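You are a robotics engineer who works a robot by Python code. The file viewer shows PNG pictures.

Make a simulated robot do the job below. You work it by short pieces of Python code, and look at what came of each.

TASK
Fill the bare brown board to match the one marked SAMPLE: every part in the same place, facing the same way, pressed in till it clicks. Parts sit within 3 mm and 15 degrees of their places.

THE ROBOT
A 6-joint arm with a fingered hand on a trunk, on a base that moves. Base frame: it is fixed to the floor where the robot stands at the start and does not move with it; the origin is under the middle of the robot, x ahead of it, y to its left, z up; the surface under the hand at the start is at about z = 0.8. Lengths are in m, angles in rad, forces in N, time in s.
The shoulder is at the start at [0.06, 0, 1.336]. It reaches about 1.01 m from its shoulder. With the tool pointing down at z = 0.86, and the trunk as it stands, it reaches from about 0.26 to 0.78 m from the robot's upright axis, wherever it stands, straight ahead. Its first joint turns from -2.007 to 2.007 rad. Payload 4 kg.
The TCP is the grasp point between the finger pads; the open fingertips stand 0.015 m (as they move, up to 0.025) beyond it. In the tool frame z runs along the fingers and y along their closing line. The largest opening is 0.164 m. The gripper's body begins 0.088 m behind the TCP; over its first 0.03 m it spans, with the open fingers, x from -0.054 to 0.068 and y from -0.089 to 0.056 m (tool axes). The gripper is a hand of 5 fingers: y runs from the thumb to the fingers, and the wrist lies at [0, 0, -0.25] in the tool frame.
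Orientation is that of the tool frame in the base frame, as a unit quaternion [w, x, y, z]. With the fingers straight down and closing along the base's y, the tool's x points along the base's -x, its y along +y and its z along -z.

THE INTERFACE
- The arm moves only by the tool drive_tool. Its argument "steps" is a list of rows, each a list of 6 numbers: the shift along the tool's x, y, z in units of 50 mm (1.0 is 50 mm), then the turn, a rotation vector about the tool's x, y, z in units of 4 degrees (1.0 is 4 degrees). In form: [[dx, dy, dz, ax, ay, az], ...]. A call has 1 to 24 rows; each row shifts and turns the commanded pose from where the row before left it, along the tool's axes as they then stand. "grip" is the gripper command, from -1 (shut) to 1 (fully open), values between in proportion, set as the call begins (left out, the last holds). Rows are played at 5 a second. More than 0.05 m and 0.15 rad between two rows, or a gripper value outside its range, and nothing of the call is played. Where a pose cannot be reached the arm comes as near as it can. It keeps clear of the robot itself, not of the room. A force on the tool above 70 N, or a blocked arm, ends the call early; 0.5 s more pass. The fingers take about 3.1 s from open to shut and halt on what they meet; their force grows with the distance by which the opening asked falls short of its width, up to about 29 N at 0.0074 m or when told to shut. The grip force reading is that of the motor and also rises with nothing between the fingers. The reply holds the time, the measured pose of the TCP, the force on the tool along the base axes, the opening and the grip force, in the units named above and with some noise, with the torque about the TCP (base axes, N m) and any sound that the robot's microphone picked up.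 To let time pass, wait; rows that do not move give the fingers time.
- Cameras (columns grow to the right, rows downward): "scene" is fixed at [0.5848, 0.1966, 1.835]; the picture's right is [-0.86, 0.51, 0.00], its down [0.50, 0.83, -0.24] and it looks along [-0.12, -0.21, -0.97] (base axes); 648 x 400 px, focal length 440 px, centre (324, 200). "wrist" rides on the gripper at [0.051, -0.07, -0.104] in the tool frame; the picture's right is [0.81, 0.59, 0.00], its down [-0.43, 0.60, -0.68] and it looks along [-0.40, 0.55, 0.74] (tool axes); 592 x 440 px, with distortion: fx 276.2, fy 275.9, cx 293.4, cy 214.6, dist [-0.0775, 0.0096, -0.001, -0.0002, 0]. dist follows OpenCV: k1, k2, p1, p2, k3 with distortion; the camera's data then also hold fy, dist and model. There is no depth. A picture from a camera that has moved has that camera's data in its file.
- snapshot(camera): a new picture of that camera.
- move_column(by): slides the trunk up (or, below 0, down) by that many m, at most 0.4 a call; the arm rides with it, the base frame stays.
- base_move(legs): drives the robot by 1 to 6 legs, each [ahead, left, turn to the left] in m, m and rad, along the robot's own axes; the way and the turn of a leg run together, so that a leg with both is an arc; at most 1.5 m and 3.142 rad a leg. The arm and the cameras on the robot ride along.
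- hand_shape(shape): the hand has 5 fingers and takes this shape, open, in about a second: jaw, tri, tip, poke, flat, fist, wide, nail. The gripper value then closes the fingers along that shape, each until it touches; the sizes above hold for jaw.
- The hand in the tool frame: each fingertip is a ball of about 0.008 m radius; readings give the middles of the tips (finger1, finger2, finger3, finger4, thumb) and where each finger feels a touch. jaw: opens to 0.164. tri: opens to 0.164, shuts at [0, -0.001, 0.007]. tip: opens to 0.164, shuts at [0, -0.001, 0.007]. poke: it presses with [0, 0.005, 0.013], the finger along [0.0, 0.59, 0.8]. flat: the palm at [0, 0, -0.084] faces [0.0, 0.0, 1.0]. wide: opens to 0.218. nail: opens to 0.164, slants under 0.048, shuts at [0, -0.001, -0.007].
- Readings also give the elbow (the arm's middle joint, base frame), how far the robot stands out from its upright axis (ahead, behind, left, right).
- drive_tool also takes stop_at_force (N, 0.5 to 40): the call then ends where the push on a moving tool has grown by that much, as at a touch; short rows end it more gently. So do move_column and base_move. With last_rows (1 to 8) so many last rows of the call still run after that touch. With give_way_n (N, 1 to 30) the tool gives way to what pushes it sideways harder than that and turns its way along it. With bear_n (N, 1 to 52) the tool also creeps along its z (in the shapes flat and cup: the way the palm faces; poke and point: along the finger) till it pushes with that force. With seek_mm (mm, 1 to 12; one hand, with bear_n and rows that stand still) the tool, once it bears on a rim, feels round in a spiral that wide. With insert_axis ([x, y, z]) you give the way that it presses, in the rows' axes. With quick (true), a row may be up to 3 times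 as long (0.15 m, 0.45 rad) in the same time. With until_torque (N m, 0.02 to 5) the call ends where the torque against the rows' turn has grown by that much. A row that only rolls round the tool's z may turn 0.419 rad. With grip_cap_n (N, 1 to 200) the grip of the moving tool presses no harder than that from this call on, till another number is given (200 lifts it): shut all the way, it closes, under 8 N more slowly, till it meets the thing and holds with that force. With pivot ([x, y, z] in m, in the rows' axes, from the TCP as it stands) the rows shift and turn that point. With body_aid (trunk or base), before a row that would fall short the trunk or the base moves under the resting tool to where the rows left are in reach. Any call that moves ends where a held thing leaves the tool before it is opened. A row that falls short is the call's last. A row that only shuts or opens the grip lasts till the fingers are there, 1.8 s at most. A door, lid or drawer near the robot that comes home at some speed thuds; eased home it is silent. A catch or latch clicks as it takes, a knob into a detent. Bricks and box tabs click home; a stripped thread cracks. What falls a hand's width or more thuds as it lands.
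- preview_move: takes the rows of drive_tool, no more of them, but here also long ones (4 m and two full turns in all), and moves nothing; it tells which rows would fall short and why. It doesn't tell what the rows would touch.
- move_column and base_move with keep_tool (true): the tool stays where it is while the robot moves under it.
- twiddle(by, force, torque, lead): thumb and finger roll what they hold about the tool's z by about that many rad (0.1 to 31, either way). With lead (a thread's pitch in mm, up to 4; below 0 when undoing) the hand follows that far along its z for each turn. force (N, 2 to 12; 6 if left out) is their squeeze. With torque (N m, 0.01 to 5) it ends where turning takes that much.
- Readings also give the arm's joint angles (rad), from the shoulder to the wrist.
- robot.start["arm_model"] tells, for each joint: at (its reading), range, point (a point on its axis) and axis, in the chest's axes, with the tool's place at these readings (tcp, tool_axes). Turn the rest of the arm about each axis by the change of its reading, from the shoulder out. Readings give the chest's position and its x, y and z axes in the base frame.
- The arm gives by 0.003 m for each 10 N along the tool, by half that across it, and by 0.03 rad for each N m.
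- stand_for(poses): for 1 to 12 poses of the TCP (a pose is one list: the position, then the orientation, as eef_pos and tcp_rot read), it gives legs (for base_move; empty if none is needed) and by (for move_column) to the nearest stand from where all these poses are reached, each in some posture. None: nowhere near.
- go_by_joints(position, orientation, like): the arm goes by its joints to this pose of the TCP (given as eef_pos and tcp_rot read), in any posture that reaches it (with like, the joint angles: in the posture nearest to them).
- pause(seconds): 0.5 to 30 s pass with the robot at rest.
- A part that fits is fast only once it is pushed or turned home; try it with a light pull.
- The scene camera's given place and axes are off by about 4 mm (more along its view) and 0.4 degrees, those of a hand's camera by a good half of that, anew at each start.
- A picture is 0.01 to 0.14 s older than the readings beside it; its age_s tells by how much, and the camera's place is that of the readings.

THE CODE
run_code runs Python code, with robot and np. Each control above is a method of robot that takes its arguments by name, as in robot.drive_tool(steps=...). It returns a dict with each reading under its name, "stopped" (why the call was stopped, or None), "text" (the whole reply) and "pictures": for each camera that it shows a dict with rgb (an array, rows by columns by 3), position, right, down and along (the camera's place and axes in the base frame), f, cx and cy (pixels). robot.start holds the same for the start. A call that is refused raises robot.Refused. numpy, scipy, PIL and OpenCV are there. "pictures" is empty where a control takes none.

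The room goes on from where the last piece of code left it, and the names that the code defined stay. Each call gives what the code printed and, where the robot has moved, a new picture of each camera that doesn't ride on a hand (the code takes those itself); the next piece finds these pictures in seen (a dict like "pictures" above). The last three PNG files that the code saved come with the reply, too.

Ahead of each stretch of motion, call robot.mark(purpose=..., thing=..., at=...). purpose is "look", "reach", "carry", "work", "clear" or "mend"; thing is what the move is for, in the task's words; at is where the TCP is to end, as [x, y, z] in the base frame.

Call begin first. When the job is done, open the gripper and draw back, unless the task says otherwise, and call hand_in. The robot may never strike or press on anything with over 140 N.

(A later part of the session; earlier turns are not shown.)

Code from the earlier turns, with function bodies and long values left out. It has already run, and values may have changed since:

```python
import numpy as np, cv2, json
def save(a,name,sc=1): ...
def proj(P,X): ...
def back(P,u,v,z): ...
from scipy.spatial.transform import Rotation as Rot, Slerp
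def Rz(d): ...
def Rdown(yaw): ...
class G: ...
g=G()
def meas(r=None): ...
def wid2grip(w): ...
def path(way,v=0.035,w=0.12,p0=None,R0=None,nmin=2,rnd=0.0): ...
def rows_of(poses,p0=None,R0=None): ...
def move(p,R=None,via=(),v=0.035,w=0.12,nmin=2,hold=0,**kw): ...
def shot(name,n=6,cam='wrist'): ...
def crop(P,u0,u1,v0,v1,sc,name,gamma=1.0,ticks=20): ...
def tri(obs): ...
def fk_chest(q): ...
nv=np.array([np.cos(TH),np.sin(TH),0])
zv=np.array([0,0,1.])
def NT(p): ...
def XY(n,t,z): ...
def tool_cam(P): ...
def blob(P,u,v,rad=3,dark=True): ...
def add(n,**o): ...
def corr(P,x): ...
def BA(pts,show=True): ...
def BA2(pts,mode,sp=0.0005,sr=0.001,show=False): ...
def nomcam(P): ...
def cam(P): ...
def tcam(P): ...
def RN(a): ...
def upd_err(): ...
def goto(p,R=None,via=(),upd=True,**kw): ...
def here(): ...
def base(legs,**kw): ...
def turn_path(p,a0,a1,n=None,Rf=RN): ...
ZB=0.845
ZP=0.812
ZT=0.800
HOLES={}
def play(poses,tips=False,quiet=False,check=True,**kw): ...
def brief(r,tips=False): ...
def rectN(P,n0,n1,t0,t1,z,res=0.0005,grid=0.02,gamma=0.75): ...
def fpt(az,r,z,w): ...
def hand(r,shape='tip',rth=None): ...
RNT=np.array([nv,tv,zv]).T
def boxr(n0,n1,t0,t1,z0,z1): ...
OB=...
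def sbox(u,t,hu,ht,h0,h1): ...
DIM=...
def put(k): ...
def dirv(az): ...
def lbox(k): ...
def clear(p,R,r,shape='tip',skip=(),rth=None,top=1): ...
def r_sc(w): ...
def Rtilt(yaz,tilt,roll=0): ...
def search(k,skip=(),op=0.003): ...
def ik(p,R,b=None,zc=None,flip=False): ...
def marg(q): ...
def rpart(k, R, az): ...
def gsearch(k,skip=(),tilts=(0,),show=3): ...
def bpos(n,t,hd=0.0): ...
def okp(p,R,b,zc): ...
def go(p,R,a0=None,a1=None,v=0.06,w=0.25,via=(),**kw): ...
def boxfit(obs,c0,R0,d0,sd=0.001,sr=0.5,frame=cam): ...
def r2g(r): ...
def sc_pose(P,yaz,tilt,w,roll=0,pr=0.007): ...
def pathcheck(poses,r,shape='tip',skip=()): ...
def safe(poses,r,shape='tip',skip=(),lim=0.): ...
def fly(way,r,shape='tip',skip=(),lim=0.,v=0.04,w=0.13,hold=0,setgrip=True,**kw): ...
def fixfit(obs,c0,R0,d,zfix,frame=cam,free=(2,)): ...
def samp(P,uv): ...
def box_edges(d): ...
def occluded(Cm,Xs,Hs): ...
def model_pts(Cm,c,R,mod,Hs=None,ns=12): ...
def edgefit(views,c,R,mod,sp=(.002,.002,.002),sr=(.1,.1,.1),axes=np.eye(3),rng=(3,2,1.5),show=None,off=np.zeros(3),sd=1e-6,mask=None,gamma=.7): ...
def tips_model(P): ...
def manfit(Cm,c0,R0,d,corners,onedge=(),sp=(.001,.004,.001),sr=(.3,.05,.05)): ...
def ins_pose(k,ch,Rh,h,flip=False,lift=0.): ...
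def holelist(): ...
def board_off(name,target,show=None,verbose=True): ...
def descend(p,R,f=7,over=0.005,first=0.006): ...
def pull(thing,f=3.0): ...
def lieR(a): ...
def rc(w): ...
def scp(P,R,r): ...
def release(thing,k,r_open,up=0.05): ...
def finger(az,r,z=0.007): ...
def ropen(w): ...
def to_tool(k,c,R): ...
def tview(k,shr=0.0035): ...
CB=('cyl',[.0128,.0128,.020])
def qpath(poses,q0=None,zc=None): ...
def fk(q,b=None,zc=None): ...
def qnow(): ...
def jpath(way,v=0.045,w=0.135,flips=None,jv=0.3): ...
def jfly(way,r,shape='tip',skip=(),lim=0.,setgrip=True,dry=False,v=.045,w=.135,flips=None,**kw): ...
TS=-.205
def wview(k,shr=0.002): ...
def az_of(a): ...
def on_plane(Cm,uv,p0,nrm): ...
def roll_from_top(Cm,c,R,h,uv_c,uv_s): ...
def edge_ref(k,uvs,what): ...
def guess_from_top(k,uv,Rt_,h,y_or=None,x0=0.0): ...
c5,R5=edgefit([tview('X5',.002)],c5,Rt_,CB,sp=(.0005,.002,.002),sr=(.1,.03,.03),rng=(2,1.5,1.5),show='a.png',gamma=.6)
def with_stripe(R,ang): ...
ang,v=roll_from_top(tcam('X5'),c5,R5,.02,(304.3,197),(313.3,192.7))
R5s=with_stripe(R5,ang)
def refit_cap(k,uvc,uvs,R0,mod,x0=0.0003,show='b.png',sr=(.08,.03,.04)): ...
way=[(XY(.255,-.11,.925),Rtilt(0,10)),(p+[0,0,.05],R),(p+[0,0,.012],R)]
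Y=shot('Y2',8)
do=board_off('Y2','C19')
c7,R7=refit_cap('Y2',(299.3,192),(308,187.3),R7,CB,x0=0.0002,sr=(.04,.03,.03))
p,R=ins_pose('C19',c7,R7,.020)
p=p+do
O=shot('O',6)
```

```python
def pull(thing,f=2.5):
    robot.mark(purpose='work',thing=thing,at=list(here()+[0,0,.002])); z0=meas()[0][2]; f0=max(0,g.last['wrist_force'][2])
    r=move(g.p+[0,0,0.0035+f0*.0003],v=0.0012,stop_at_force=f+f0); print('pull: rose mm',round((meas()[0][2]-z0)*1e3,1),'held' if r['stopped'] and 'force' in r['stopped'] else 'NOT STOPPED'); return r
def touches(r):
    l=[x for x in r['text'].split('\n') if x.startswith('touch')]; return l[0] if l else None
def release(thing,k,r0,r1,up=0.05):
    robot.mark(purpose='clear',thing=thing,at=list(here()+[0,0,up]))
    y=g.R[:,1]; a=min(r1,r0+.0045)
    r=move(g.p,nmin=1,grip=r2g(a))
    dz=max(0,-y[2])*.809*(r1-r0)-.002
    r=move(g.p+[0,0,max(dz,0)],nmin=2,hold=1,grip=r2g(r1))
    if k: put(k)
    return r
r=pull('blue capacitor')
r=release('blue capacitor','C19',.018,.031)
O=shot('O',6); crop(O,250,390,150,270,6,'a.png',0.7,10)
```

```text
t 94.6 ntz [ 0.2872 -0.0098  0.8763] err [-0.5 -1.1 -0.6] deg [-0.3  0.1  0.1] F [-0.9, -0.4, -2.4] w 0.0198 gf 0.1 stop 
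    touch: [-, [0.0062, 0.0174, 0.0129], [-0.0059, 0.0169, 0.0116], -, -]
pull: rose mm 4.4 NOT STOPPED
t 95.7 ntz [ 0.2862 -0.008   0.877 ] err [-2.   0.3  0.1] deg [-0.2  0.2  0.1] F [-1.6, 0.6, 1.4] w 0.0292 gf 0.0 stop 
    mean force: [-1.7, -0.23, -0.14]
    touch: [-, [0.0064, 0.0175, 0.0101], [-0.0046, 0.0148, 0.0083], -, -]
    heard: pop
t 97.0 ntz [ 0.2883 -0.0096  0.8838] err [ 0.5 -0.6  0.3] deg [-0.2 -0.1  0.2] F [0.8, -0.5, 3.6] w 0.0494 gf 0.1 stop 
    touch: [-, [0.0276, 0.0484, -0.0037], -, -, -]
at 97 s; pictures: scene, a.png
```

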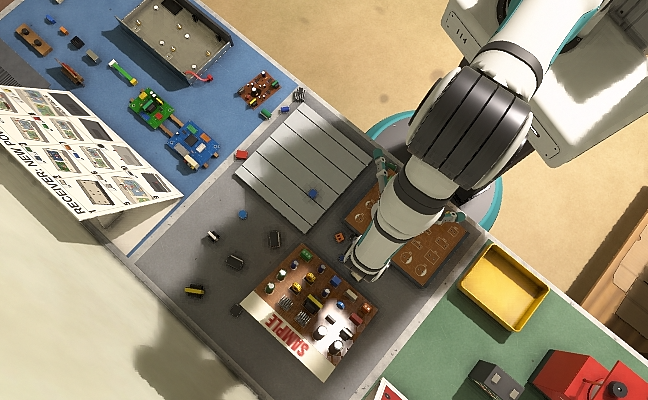

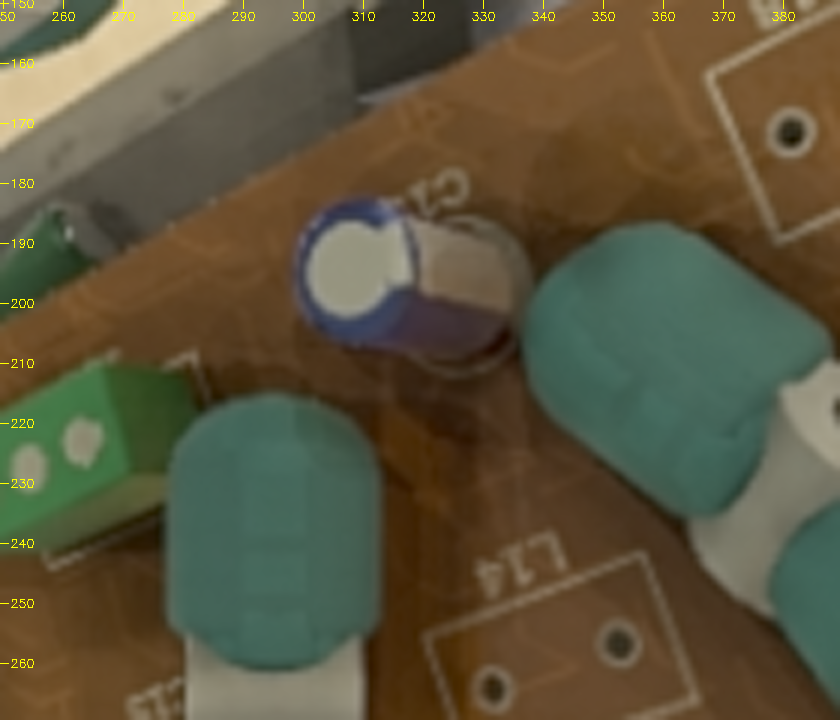

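```python
def press_top(thing,k,do,tilt=38,yaz=0,rp=.0135,f=8,rise=.018,htop=None):
    n,t,_=HOLES[k]; h=(htop or DIM[k][2]/1e3); top=XY(n,t,ZB+h)+do; R=Rtilt(yaz,tilt); p=scp(top+[0,0,.008],R,rp)
    robot.mark(purpose='mend',thing=thing,at=list(p))
    if rise: r=goto(here()+[0,0,rise],v=.012)
    r=fly([(p+[0,0,.008],R)],rp,lim=-30,v=.012,w=.08,hold=1)
    P=shot('PT',4); a=crop(P,250,390,150,270,6,None,0.7,10); d2=board_off('PT',k); p=p+d2-do
    r=goto(p-[0,0,.005],R,via=[(p+[0,0,.004],R)],v=.002,stop_at_force=f,upd=False); print('vs top',(NT(meas()[0]-p)*1e3).round(1))
    P=shot('PT2',4); b=crop(P,250,390,150,270,6,None,0.7,10); save(np.hstack([a,b]),'a.png'); return r
r=press_top('blue capacitor','C19',do)
```

```text
t 98.1 ntz [ 0.2875 -0.0086  0.9009] err [-0.5  0.1 -0.6] deg [-0.2 -0.   0.2] F [0.9, 0.0, 0.8] w 0.0476 gf 0.1 stop 
clearance 6.0 ('bC19', 'f3') 5 / 7
t 99.9 ntz [ 0.2806 -0.011   0.8925] err [-0.3 -0.7 -0.7] deg [-0.   0.1  0.1] F [-0.1, 0.9, -0.6] w 0.0125 gf 0.1 stop 
board offset mm [0.84 1.35] [('K18', -1, [0.8, 1.2]), ('L14', -1, [0.7, 1.2]), ('K18', 1, [1.0, 1.4]), ('C13', -1, [0.8, 1.4]), ('F17', -1, [0.8, 1.1]), ('L9', 1, [1.0, 1.3]), ('L9', -1, [1.0, 1.5]), ('F17', 1, [0.8, 2.5])]
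t 102.2 ntz [ 0.2817 -0.0098  0.8856] err [ 0.7  1.5 -6.9] deg [-0.   0.1  0.1] F [-0.5, 1.0, 6.6] w 0.0108 gf 0.1 stop stopped in row 8: the force on the tool changed by as much a
    touch: [-, [0.0054, 0.014, 0.0121], [-0.0062, 0.0164, 0.0111], -, -]
    heard: snap
vs top [0.7 1.  0.4]
at 102 s; pictures: scene, a.png
```

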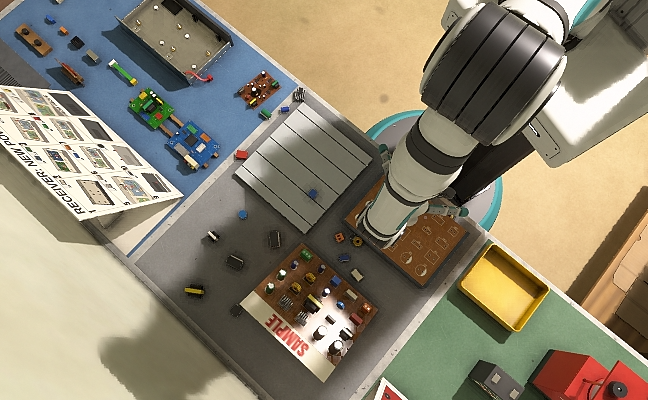

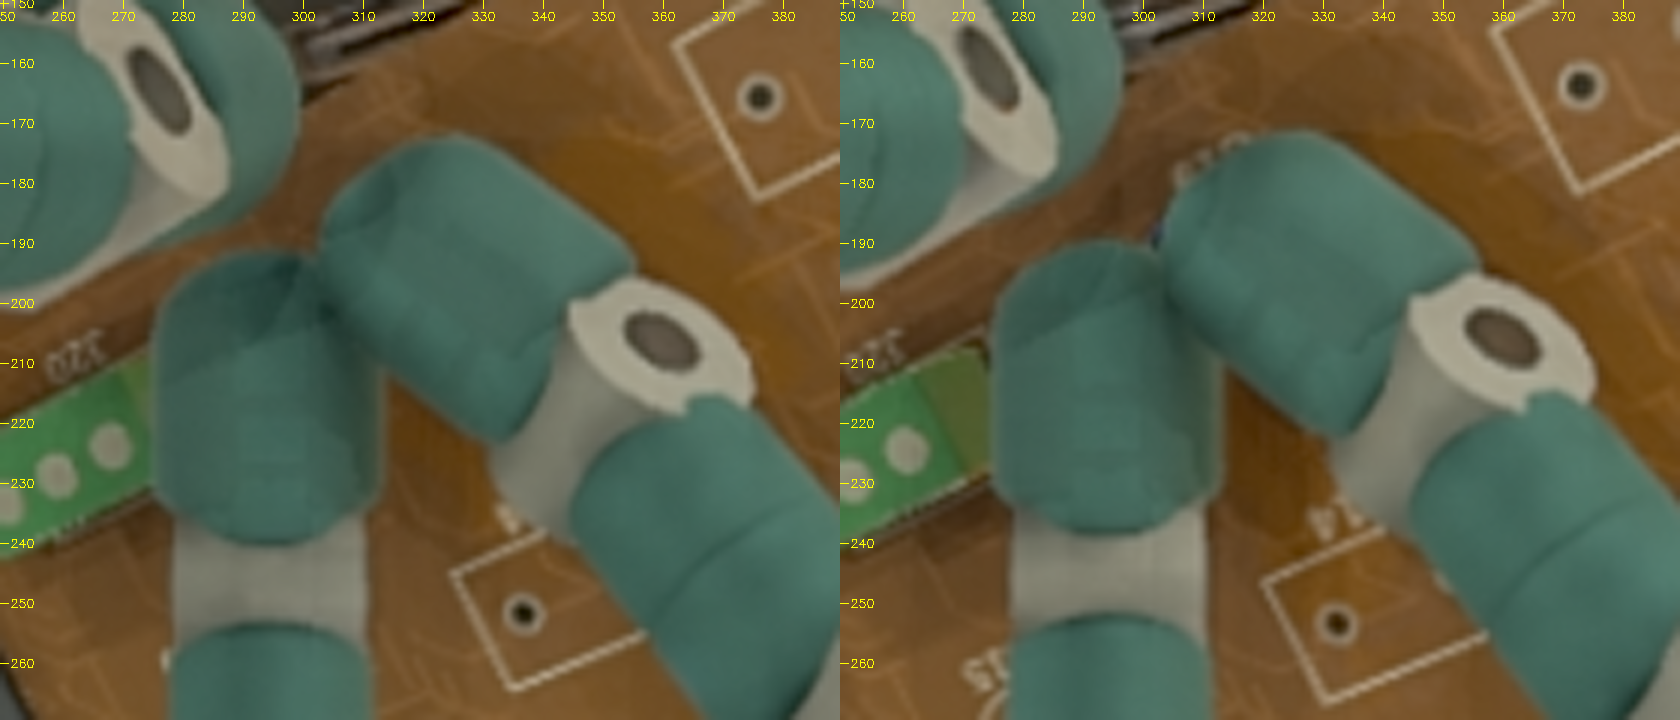

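```python
robot.mark(purpose='clear',thing='blue capacitor',at=list(here()+[0,0,.03]))
r=goto(here()+[0,0,.025],v=.012)
a=crop(g.pics['Y'],350,395,170,215,15,None,0.7,5); b=crop(g.pics['X7'],350,395,160,205,15,None,0.7,5); save(np.hstack([a,b]),'b.png')
robot.mark(purpose='mend',thing='blue relay',at=list(XY(.41,-.18,.87)))
r=jfly([(XY(.36,-.10,.925),Rtilt(0,22)),(XY(.405,-.185,.885),Rtilt(0,12))],.037)
Z=shot('Z',8); crop(Z,260,420,110,250,8,'a.png',0.7,10)
```

```text
t 103.3 ntz [ 0.2813 -0.0111  0.9082] err [ 0.  -1.4 -2.4] deg [0.1 0.1 0.2] F [0.1, -0.4, 0.6] w 0.011 gf 0.1 stop 
clearance 23.1 ('bC19', 'f2') 0 / 7
t 105.3 ntz [ 0.4054 -0.1852  0.8854] err [ 0.4 -0.1  0.4] deg [ 0.  -0.2  0. ] F [0.3, -0.5, -0.2] w 0.0578 gf 0.2 stop
at 105 s; pictures: scene, b.png, a.png
```

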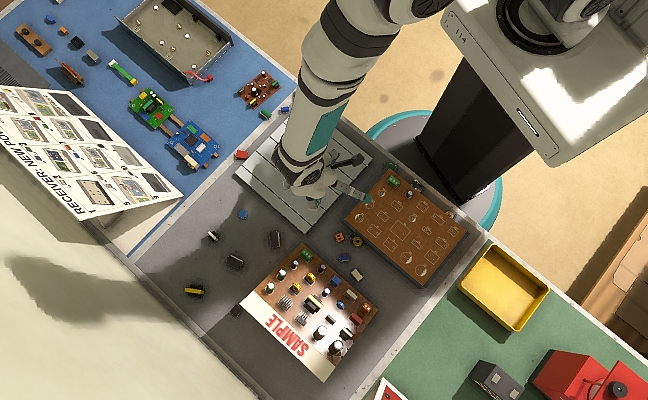

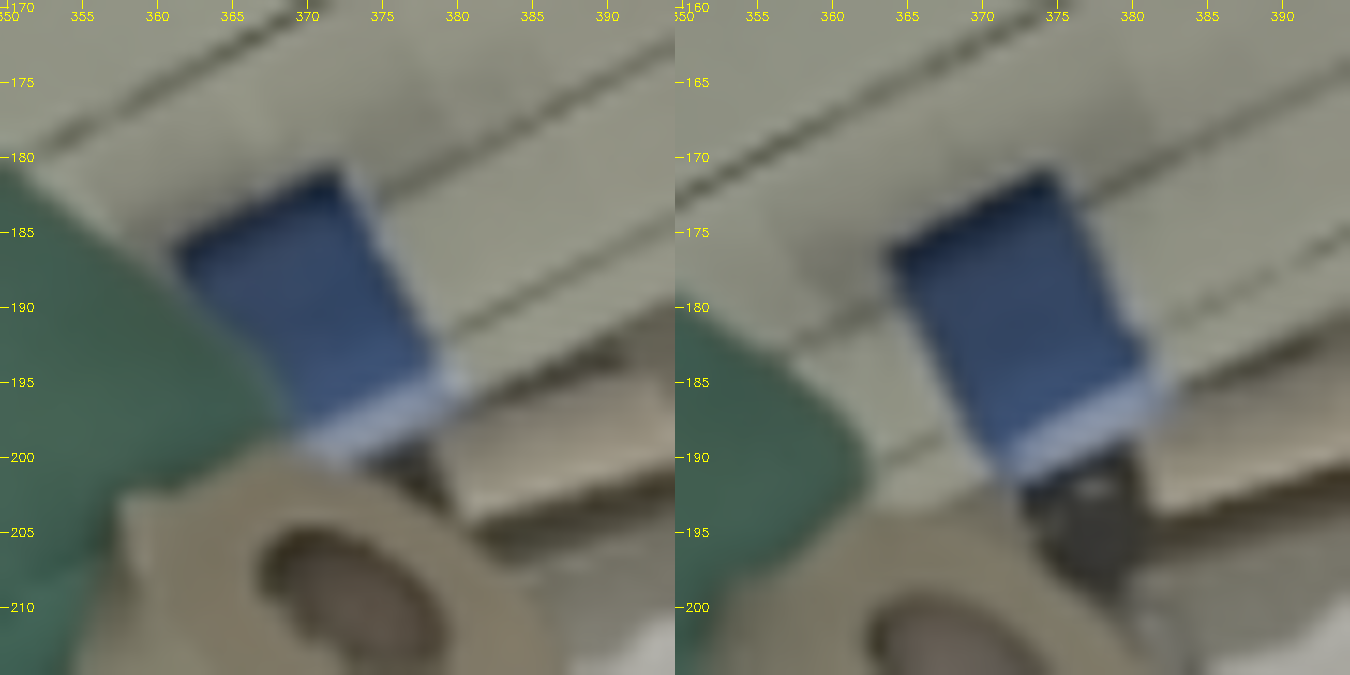

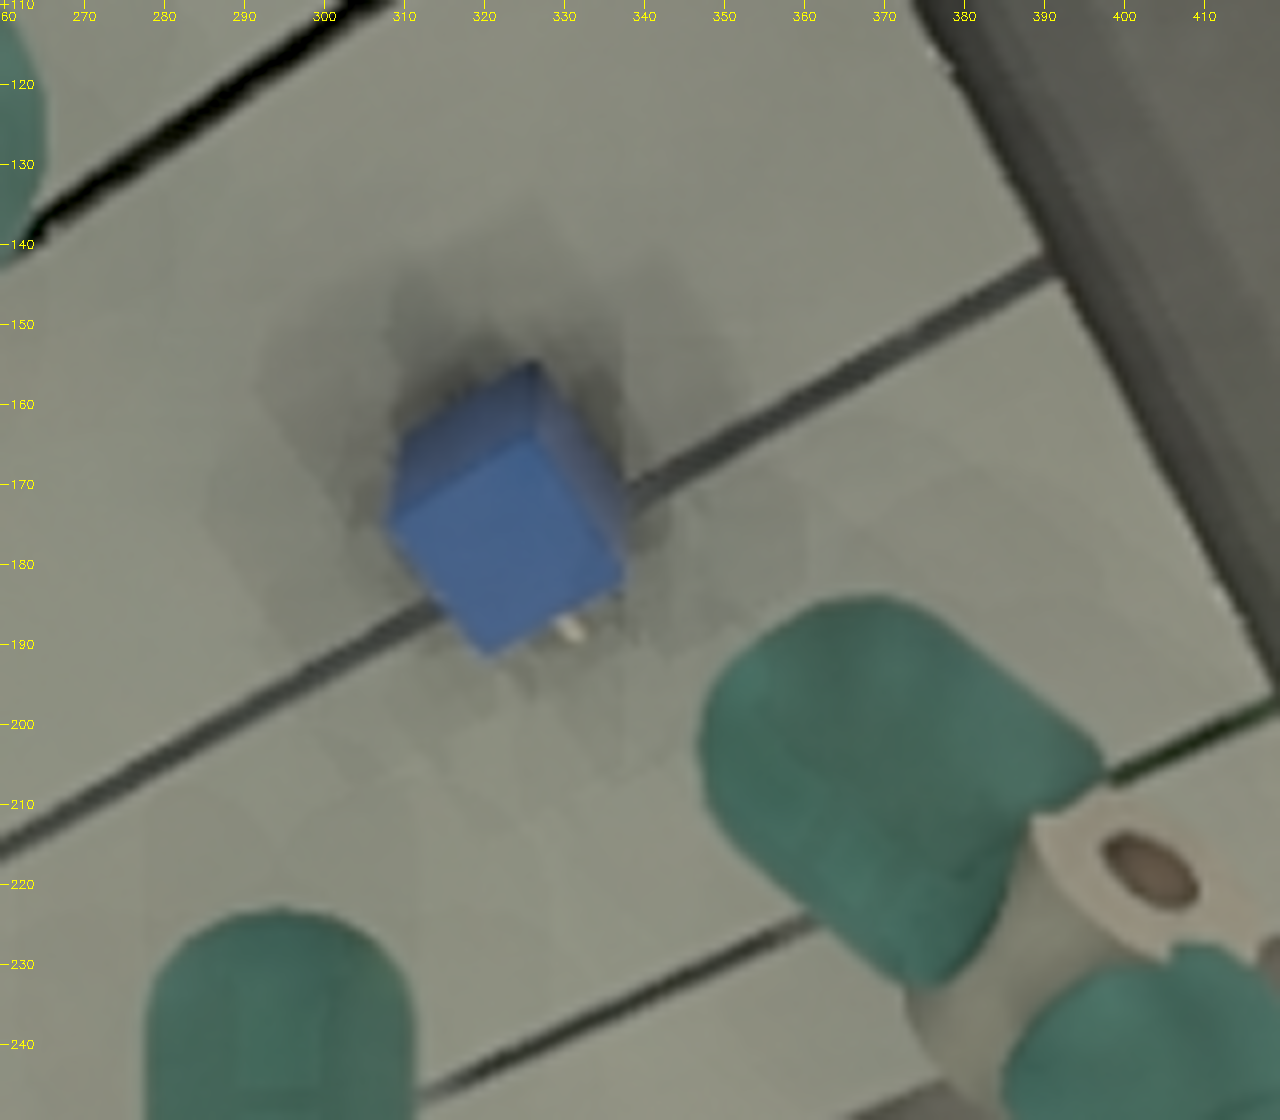

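```python
OB.pop('lrelay',None)
def slide_grip(r0,r1,hold=2,extra=np.zeros(3),comp=1.0,**kw):
    """change the opening while the hand moves so that the two fingertips stay in place along y"""
    D=.809*(r0-r1)*comp; n=int(np.ceil(abs(D)/.0043)); ps=[(g.p+g.R[:,1]*np.sign(D)*min(abs(D),.0043*(i+1))+extra*(i+1)/n,g.R) for i in range(n)]
    return play(ps+[ps[-1]]*hold,grip=r2g(r1),**kw)
RB=('box',[.0187,.0145,.0152])
Rend=np.array([zv,np.cross(-nv,zv),-nv]).T
c0=back(cam('Z'),323,173,ZP+.00935)
cr,Rr=edgefit([wview('Z')],c0,Rend,RB,sp=(.003,.003,.0001),sr=(.001,.001,.2),rng=(4,2,1.5),show='a.png'); print(NT(cr),Rr[:,2]@RNT)
az=az_of(-Rr[:,2]); R=Rtilt(az,3); Pk=cr+[0,0,.003]; ro=.033; rl=.0225
p=scp(Pk,R,ro); robot.mark(purpose='reach',thing='blue relay',at=list(p)); print(clear(p,R,ro,top=3),clear(scp(Pk,R,rl),R,rl,top=3))
r=fly([(p+[0,0,.018],R)],ro,v=.015)
Z2=shot('Z2',4); cr,Rr=edgefit([wview('Z2')],cr,Rr,RB,sp=(.003,.003,.0001),sr=(.001,.001,.1),rng=(4,2,1.5),show='b.png'); print(NT(cr),Rr[:,2]@RNT)
```

```text
fit d [-0.1  0.1 -0. ] rot [-0.   0.  -1.7] sd [0.1 0.1 0.1] [0.1 0.1 0.7] n 100 rms 0.4 dims [18.7 14.5 15.2]
[ 0.4267 -0.1849  0.8213] [-0.9996  0.0289  0.    ]
[(np.float64(-9.6), 'holder', 'f1'), (np.float64(5.3), 'plate', 'f2'), (np.float64(17.3), 'table', 'f2')] [(np.float64(-12.8), 'holder', 'f1'), (np.float64(5.3), 'plate', 'f2'), (np.float64(17.3), 'table', 'f2')]
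clearance 8.4 ('holder', 'f1') 3 / 4
t 106.6 ntz [ 0.3994 -0.1835  0.8509] err [-1.1  0.4  0.2] deg [-0.4 -0.1 -0. ] F [0.4, 0.2, -0.1] w 0.0508 gf 0.1 stop 
fit d [-0.1  0.8 -0. ] rot [-0.   0.   0.1] sd [0.1 0.1 0.1] [0.1 0.1 0.6] n 79 rms 0.31 dims [18.7 14.5 15.2]
[ 0.4268 -0.1842  0.8213] [-0.9997  0.0264  0.0002]
at 107 s; pictures: scene, a.png, b.png
```

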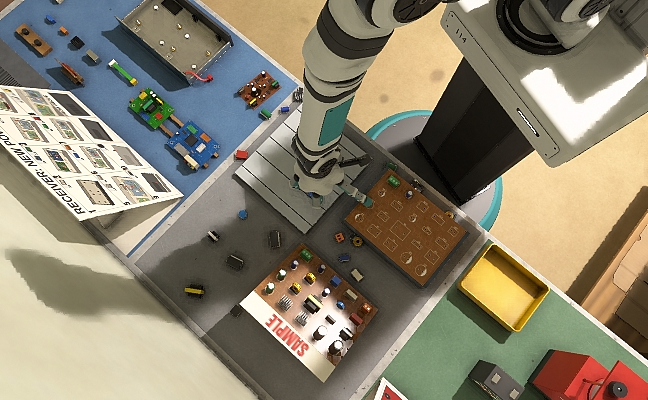

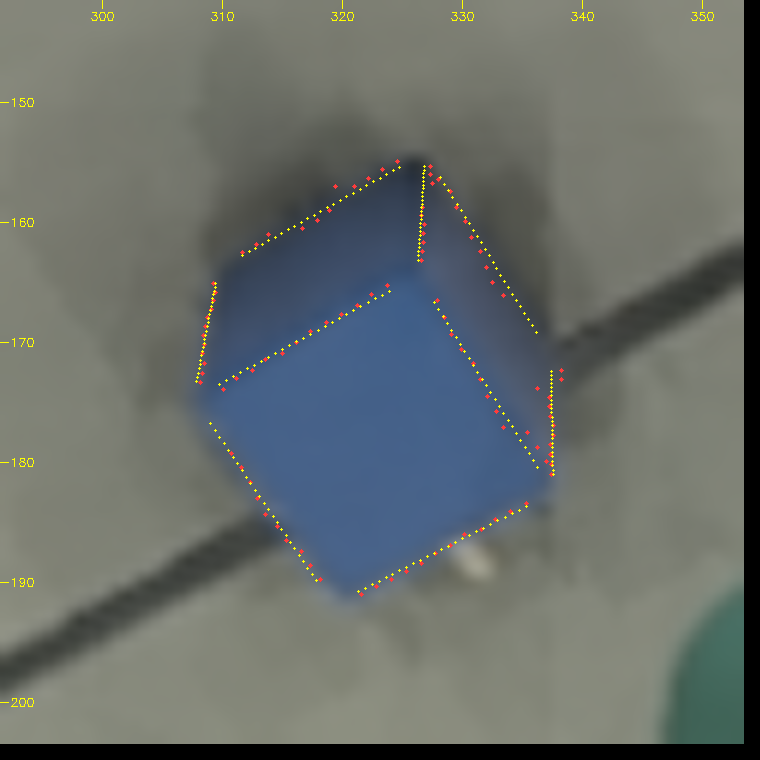

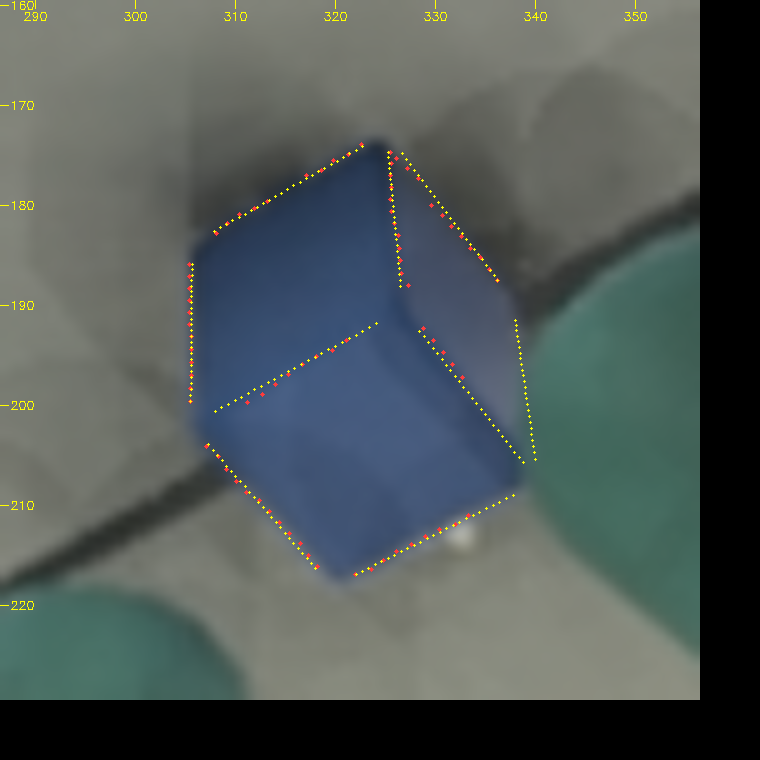

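```python
az=az_of(-Rr[:,2]); R=Rtilt(az,22); Pk=cr+[0,0,.003]; p=scp(Pk,R,ro); print(clear(p,R,ro,top=2),clear(scp(Pk,R,rl),R,.016,top=2))
r=fly([(p+[0,0,.012],R),(p,R)],ro,setgrip=False,v=.012,w=.09)
Z3=shot('Z3',4); cr3,Rr3=edgefit([wview('Z3')],cr,Rr,RB,sp=(.003,.003,.0001),sr=(.001,.001,.1),rng=(4,2,1.5)); print(NT(cr3))
r=slide_grip(ro,.021,tips=True)
Z4=shot('Z4',4); cr4,Rr4=edgefit([wview('Z4')],cr3,Rr3,RB,sp=(.003,.003,.002),sr=(.1,.1,.1),rng=(5,2,1.5),show='a.png'); print(NT(cr4),(RNT.T@Rr4).round(2))
```

```text
[(np.float64(5.3), 'plate', 'f2'), (np.float64(9.6), 'holder', 'f1')] [(np.float64(-8.6), 'holder', 'f1'), (np.float64(7.3), 'plate', 'f2')]
clearance 5.3 ('plate', 'f2') 6 / 7
t 108.5 ntz [ 0.4051 -0.1851  0.8403] err [ 0.9 -1.3 -0.5] deg [-0.1 -0.2 -0.1] F [-0.6, 0.4, 0.2] w 0.0508 gf 0.1 stop 
fit d [-0.6 -1.7  0.1] rot [ 0.  -0.   2.9] sd [0.1 0.1 0.1] [0.1 0.1 0.6] n 87 rms 0.61 dims [18.7 14.5 15.2]
[ 0.4256 -0.1856  0.8214]
t 109.9 ntz [ 0.4144 -0.1838  0.8381] err [-0.2  1.6  1.4] deg [-0.1 -0.2 -0.1] F [0.1, -0.1, 0.2] w 0.0282 gf 11.3 stop 
    mean force: [-0.12, 0.21, -0.06]
    touch: [-, [0.0073, 0.0111, 0.0045], [-0.008, 0.0111, 0.004], -, -]
    tips [[0.104, -0.0337, -0.0037], [0.0133, 0.0097, 0.0033], [-0.0139, 0.0114, 0.0045], [-0.1023, -0.0329, -0.0021], [0.0006, -0.0111, 0.001]] q [0.016, 1.143, 0.0, 1.696, -0.178, 0.672, -0.138]
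fit d [-1.9 -2.7  0. ] rot [ 1.4  0.1 -1.2] sd [0.8 0.9 1.9] [5.3 2.5 2.4] n 18 rms 0.42 dims [18.7 14.5 15.2]
[ 0.423  -0.1876  0.8214] [[-0.01 -0.   -1.  ]
 [-0.02  1.   -0.  ]
 [ 1.    0.02 -0.01]]
at 110 s; pictures: scene, a.png
```

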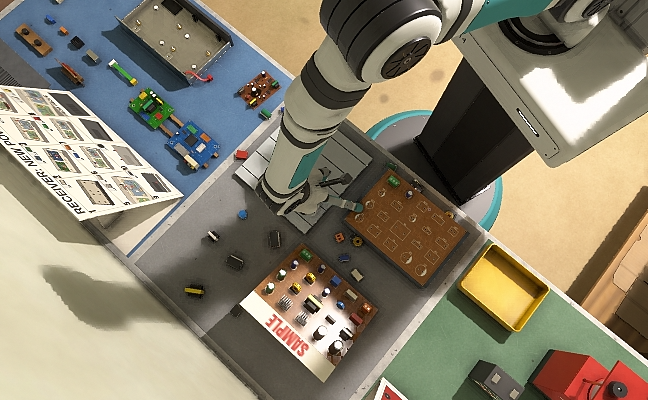

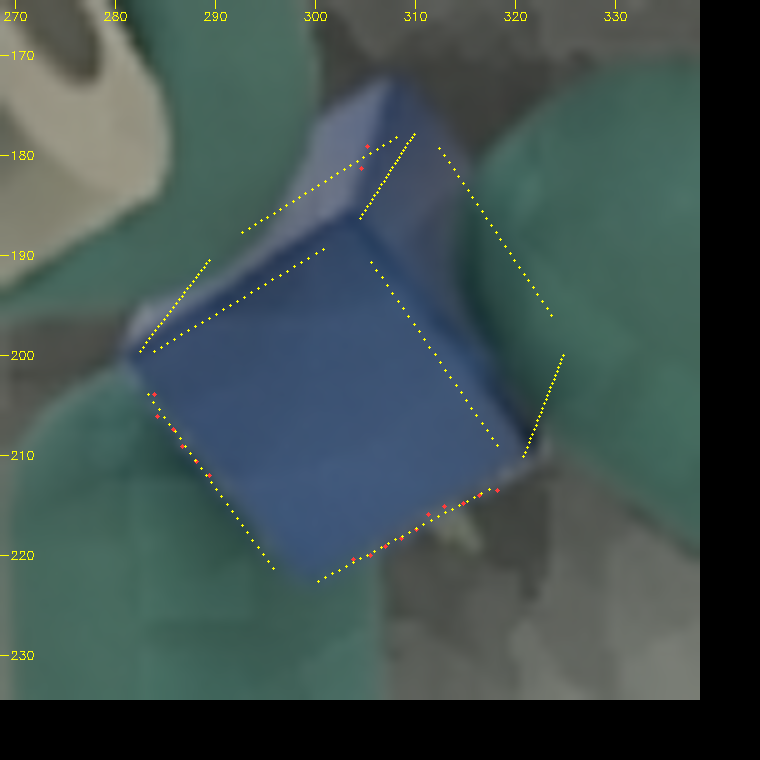

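```python
robot.mark(purpose='carry',thing='blue relay',at=list(XY(.22,TS,.83)))
r=goto(here()+[0,0,.045],v=.02,tips=True)
Z5=shot('Z5',6); crop(Z5,260,350,150,240,11,'a.png',0.6,5)
```

```text
t 111.2 ntz [ 0.4143 -0.1835  0.8835] err [-0.3  1.8  1.8] deg [-0.  -0.3 -0.1] F [-0.6, 0.8, -1.1] w 0.0257 gf 0.1 stop 
    touch: [-, [0.0083, 0.0187, 0.0091], [-0.007, 0.0185, 0.0084], -, -]
    tips [[0.1134, -0.0364, -0.011], [0.0135, 0.0191, 0.0076], [-0.014, 0.0196, 0.008], [-0.1139, -0.0373, -0.0108], [-0.0004, -0.0216, 0.0073]] q [0.016, 1.028, 0.0, 1.773, -0.169, 0.71, -0.147]
at 111 s; pictures: scene, a.png
```

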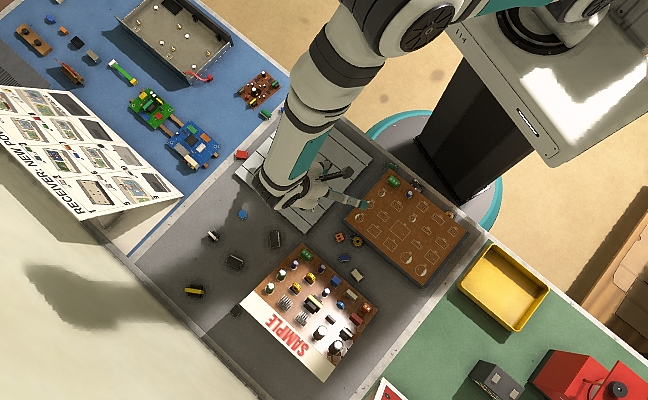

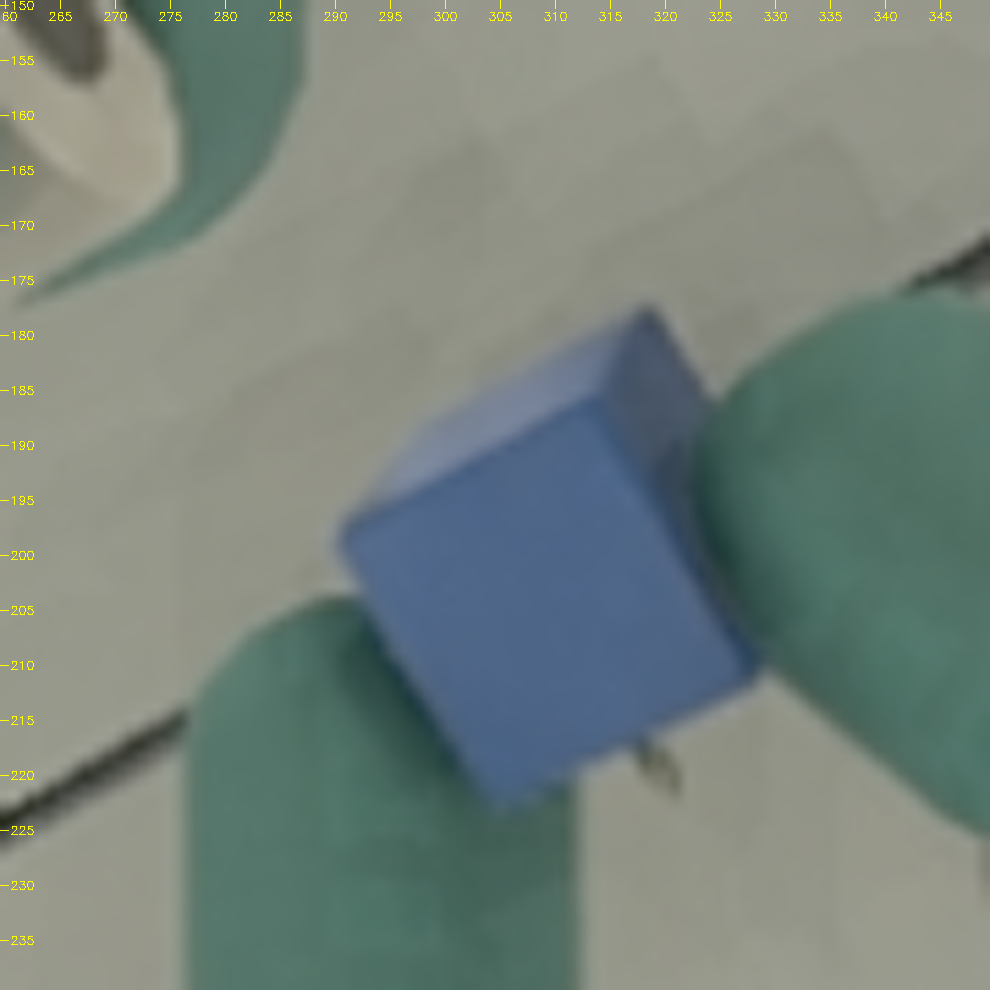

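```python
def teal(rgb):
    r_,g_,b_=rgb[...,0],rgb[...,1],rgb[...,2]; return (g_>1.28*r_)&(b_>1.12*r_)&(g_>1.02*b_)&(g_<1.38*b_)
def score(view,c,R,mod,off=np.zeros(3)):
    Cm,Hs=view; L,T=model_pts(Cm,c+R@off,R,mod,Hs,7)
    if len(L)<6: return 0
    W=c+(L+off)@R.T; uv=proj(Cm,W); tg=proj(Cm,W+T@R.T*1e-4)-uv; tg/=np.linalg.norm(tg,axis=1)[:,None]; nn=tg[:,::-1]*[1,-1]
    a,b=samp(Cm,uv+nn*1.2),samp(Cm,uv-nn*1.2); ok=~(teal(a)&teal(b))
    return (np.minimum(np.linalg.norm(a-b,axis=1),35)*ok).sum()/(ok.sum()+8)
def locate(view,c,R,mod,sp,sr,axes=np.eye(3),n=500,off=np.zeros(3),seed=0,**kw):
    rs=np.random.RandomState(seed); sg=np.r_[sp,sr]; mk=lambda x:(c+axes@x[:3],Rot.from_rotvec(axes@x[3:]).as_matrix()@R)
    f=lambda x:score(view,*mk(x),mod,off)-.35*np.sum((x/sg)**2)
    Xs=rs.randn(n,6)*sg; Xs[0]=0; F=np.array([f(x) for x in Xs])
    for it,k in enumerate((.45,.25,.12)):
        el=Xs[np.argsort(-F)[:8]]; Xn=np.repeat(el,22,0)+rs.randn(176,6)*sg*k; Xs=np.vstack([el,Xn]); F=np.array([f(x) for x in Xs])
    x=Xs[F.argmax()]; print('coarse',(x[:3]*1e3).round(1),np.degrees(x[3:]).round(1),round(F.max(),1))
    c1,R1=mk(x)
    return edgefit([view],c1,R1,mod,sp=np.minimum(sp,.0015),sr=np.minimum(sr,.06),axes=axes,rng=(1.75,1.5),off=off,**kw)
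def tview(k,shr=0.004):
    Hs=tips_model(g.pics[k]); Hs[:,3]-=shr; return (tcam(k),Hs)
ct,Rt_=to_tool('Z3',cr3,Rr3); ct=ct-[ct[0],.0085,0]; print(ct*1e3)
ch,Rh=locate(tview('Z5'),ct,Rt_,RB,(.0007,.002,.0015),(.12,.04,.05),show='a.png'); print(ch*1e3,Rh.round(2))
def lay_pose(ch,Rh,Rw,cw_): R=Rw@Rh.T; return cw_-R@ch,R
p,R=lay_pose(ch,Rh,Rend,XY(.2295,TS,ZT+.00935)); print((RNT.T@R).round(2),clear(p,R,.021,top=2),clear(p-R[:,1]*.0097,R,.033,top=2))
```

```text
[ 0.     17.5672  9.9391]
coarse [-0.1 -1.6  1.8] [-3.9 -0.6  1.6] 27.3
fit d [ 0.8 -1.  -1.3] rot [1.  1.2 1.3] sd [0.3 0.4 0.6] [0.4 0.5 0.5] n 87 rms 0.36 dims [18.7 14.5 15.2]
[ 0.6891 14.9944 10.4098] [[ 0.01  1.    0.  ]
 [-0.42  0.   -0.91]
 [-0.91  0.01  0.42]]
[[-0.    0.91 -0.42]
 [ 1.    0.    0.01]
 [ 0.01 -0.42 -0.91]] [(np.float64(4.5), 'table', 'f3'), (np.float64(5.3), 'plate', 'f3')] [(np.float64(4.4), 'table', 'f3'), (np.float64(6.7), 'plate', 'f3')]
at 111 s; pictures: a.png
```

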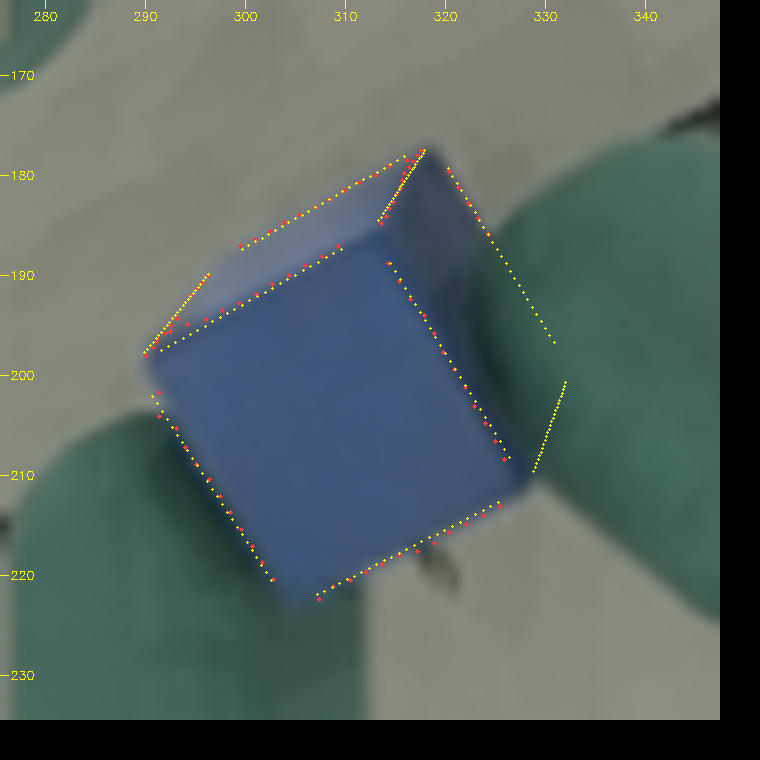

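```python
def retry(fn,*a,**kw):
    for i in range(3):
        r=fn(*a,**kw)
        if not(r['stopped'] and 'held thing' in r['stopped']) or not touches(r): return r
    return r
r=retry(jfly,[(p+[0,0,.04],R),(p+[0,0,.008],R)],.021,setgrip=False)
r=goto(p-[0,0,.003],R,v=.003,stop_at_force=2.2,upd=False); print('vs plan',(NT(meas()[0]-p)*1e3).round(1))
r=slide_grip(.021,.033,tips=True); upd_err()
V=shot('V2',6); cr,Rr=locate(wview('V2'),XY(.2295,TS,ZT+.00935),Rend,RB,(.004,.002,.0001),(.001,.001,.1),axes=RNT,show='a.png'); print(NT(cr),Rr[:,2]@RNT)
```

```text
clearance 11.7 ('plate', 'f3') 6 / 7
t 113.4 ntz [ 0.2199 -0.2055  0.8322] err [-0.4  0.3 -0.9] deg [-0.4  0.1  0.1] F [0.6, -0.5, 0.5] w 0.0262 gf 0.0 stop 
    touch: [-, [0.0063, 0.017, 0.0071], [-0.0081, 0.0171, 0.0065], -, -]
t 114.9 ntz [ 0.2201 -0.2063  0.8249] err [ 0.4 -0.8 -7.3] deg [-0.3 -0.1 -0.1] F [0.4, 0.2, -0.4] w 0.0261 gf 0.1 stop stopped in row 5: the force on the tool changed by as much a
    touch: [-, [0.0077, 0.0163, 0.0068], [-0.0079, 0.0176, 0.0067], -, -]
vs plan [-0.2 -0.5 -0.2]
t 116.3 ntz [ 0.21   -0.2062  0.8284] err [-1.2 -0.2 -0.5] deg [-0.3 -0.2  0.2] F [-2.7, -0.7, 2.6] w 0.0517 gf 0.2 stop 
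    mean force: [-3.3, -0.86, 2.3]
    touch: [-, [0.0255, 0.0509, -0.0069], [-0.0258, 0.0511, -0.0072], -, -]
    tips [[0.1134, -0.0364, -0.011], [0.015, 0.029, 0.0059], [-0.015, 0.0286, 0.0057], [-0.1139, -0.0373, -0.0108], [0.0003, -0.0334, 0.007]] q [0.265, 1.094, 0.0, 2.147, -0.716, 0.347, 0.148]
coarse [ 0.9 -0.8 -0. ] [ 0. -0. -2.] 24.1
fit d [ 0.1  0.  -0. ] rot [ 0. -0.  1.] sd [0.1 0.1 0.1] [0.1 0.1 0.5] n 82 rms 0.62 dims [18.7 14.5 15.2]
[ 0.2305 -0.2057  0.8093] [-0.9998  0.0175 -0.001 ]
at 116 s; pictures: scene, a.png
```

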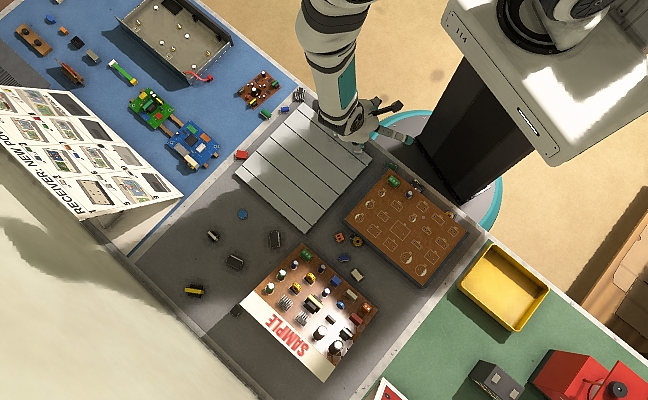

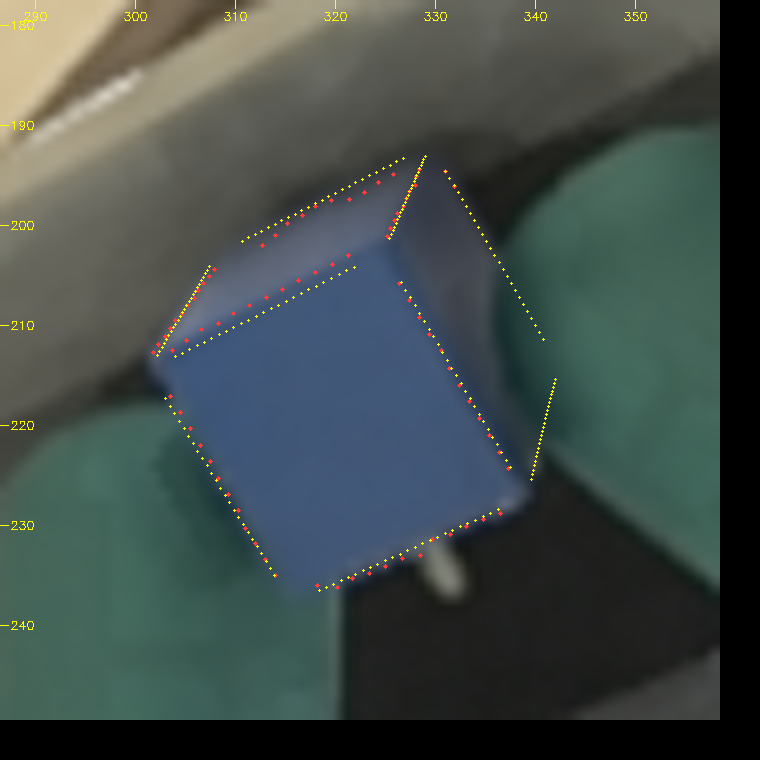

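```python
r=move(g.p+XY(-.002,0,.0025),nmin=2,hold=2,grip=r2g(.035),tips=True); upd_err()
V=shot('V3',6); crop(V,250,400,160,280,7,'b.png',0.6,10)
cr,Rr=locate(wview('V3'),cr,Rend,RB,(.003,.002,.001),(.02,.06,.1),axes=RNT,show='a.png'); print(NT(cr),Rr[:,2]@RNT)
```

```text
t 117.4 ntz [ 0.2099 -0.2074  0.8316] err [ 2.1 -0.6  0.7] deg [-0.2 -0.   0. ] F [-0.1, 0.0, 0.7] w 0.0532 gf 0.1 stop 
    mean force: [-0.07, -0.12, 0.13]
    tips [[0.1134, -0.0364, -0.011], [0.0211, 0.0283, 0.0071], [-0.0221, 0.0285, 0.0072], [-0.1139, -0.0373, -0.0108], [-0.0002, -0.0352, 0.0072]] q [0.271, 1.087, 0.0, 2.154, -0.721, 0.349, 0.15]
coarse [ 0.9 -0.6 -0.1] [ 0.1 -1.  -0.7] 27.3
fit d [-0.5  0.9  1.9] rot [0.8 0.  0.5] sd [0.2 0.2 0.7] [0.5 0.5 0.5] n 98 rms 0.38 dims [18.7 14.5 15.2]
[ 0.2309 -0.2054  0.8112] [-0.9999  0.0037 -0.0158]
at 117 s; pictures: scene, b.png, a.png
```

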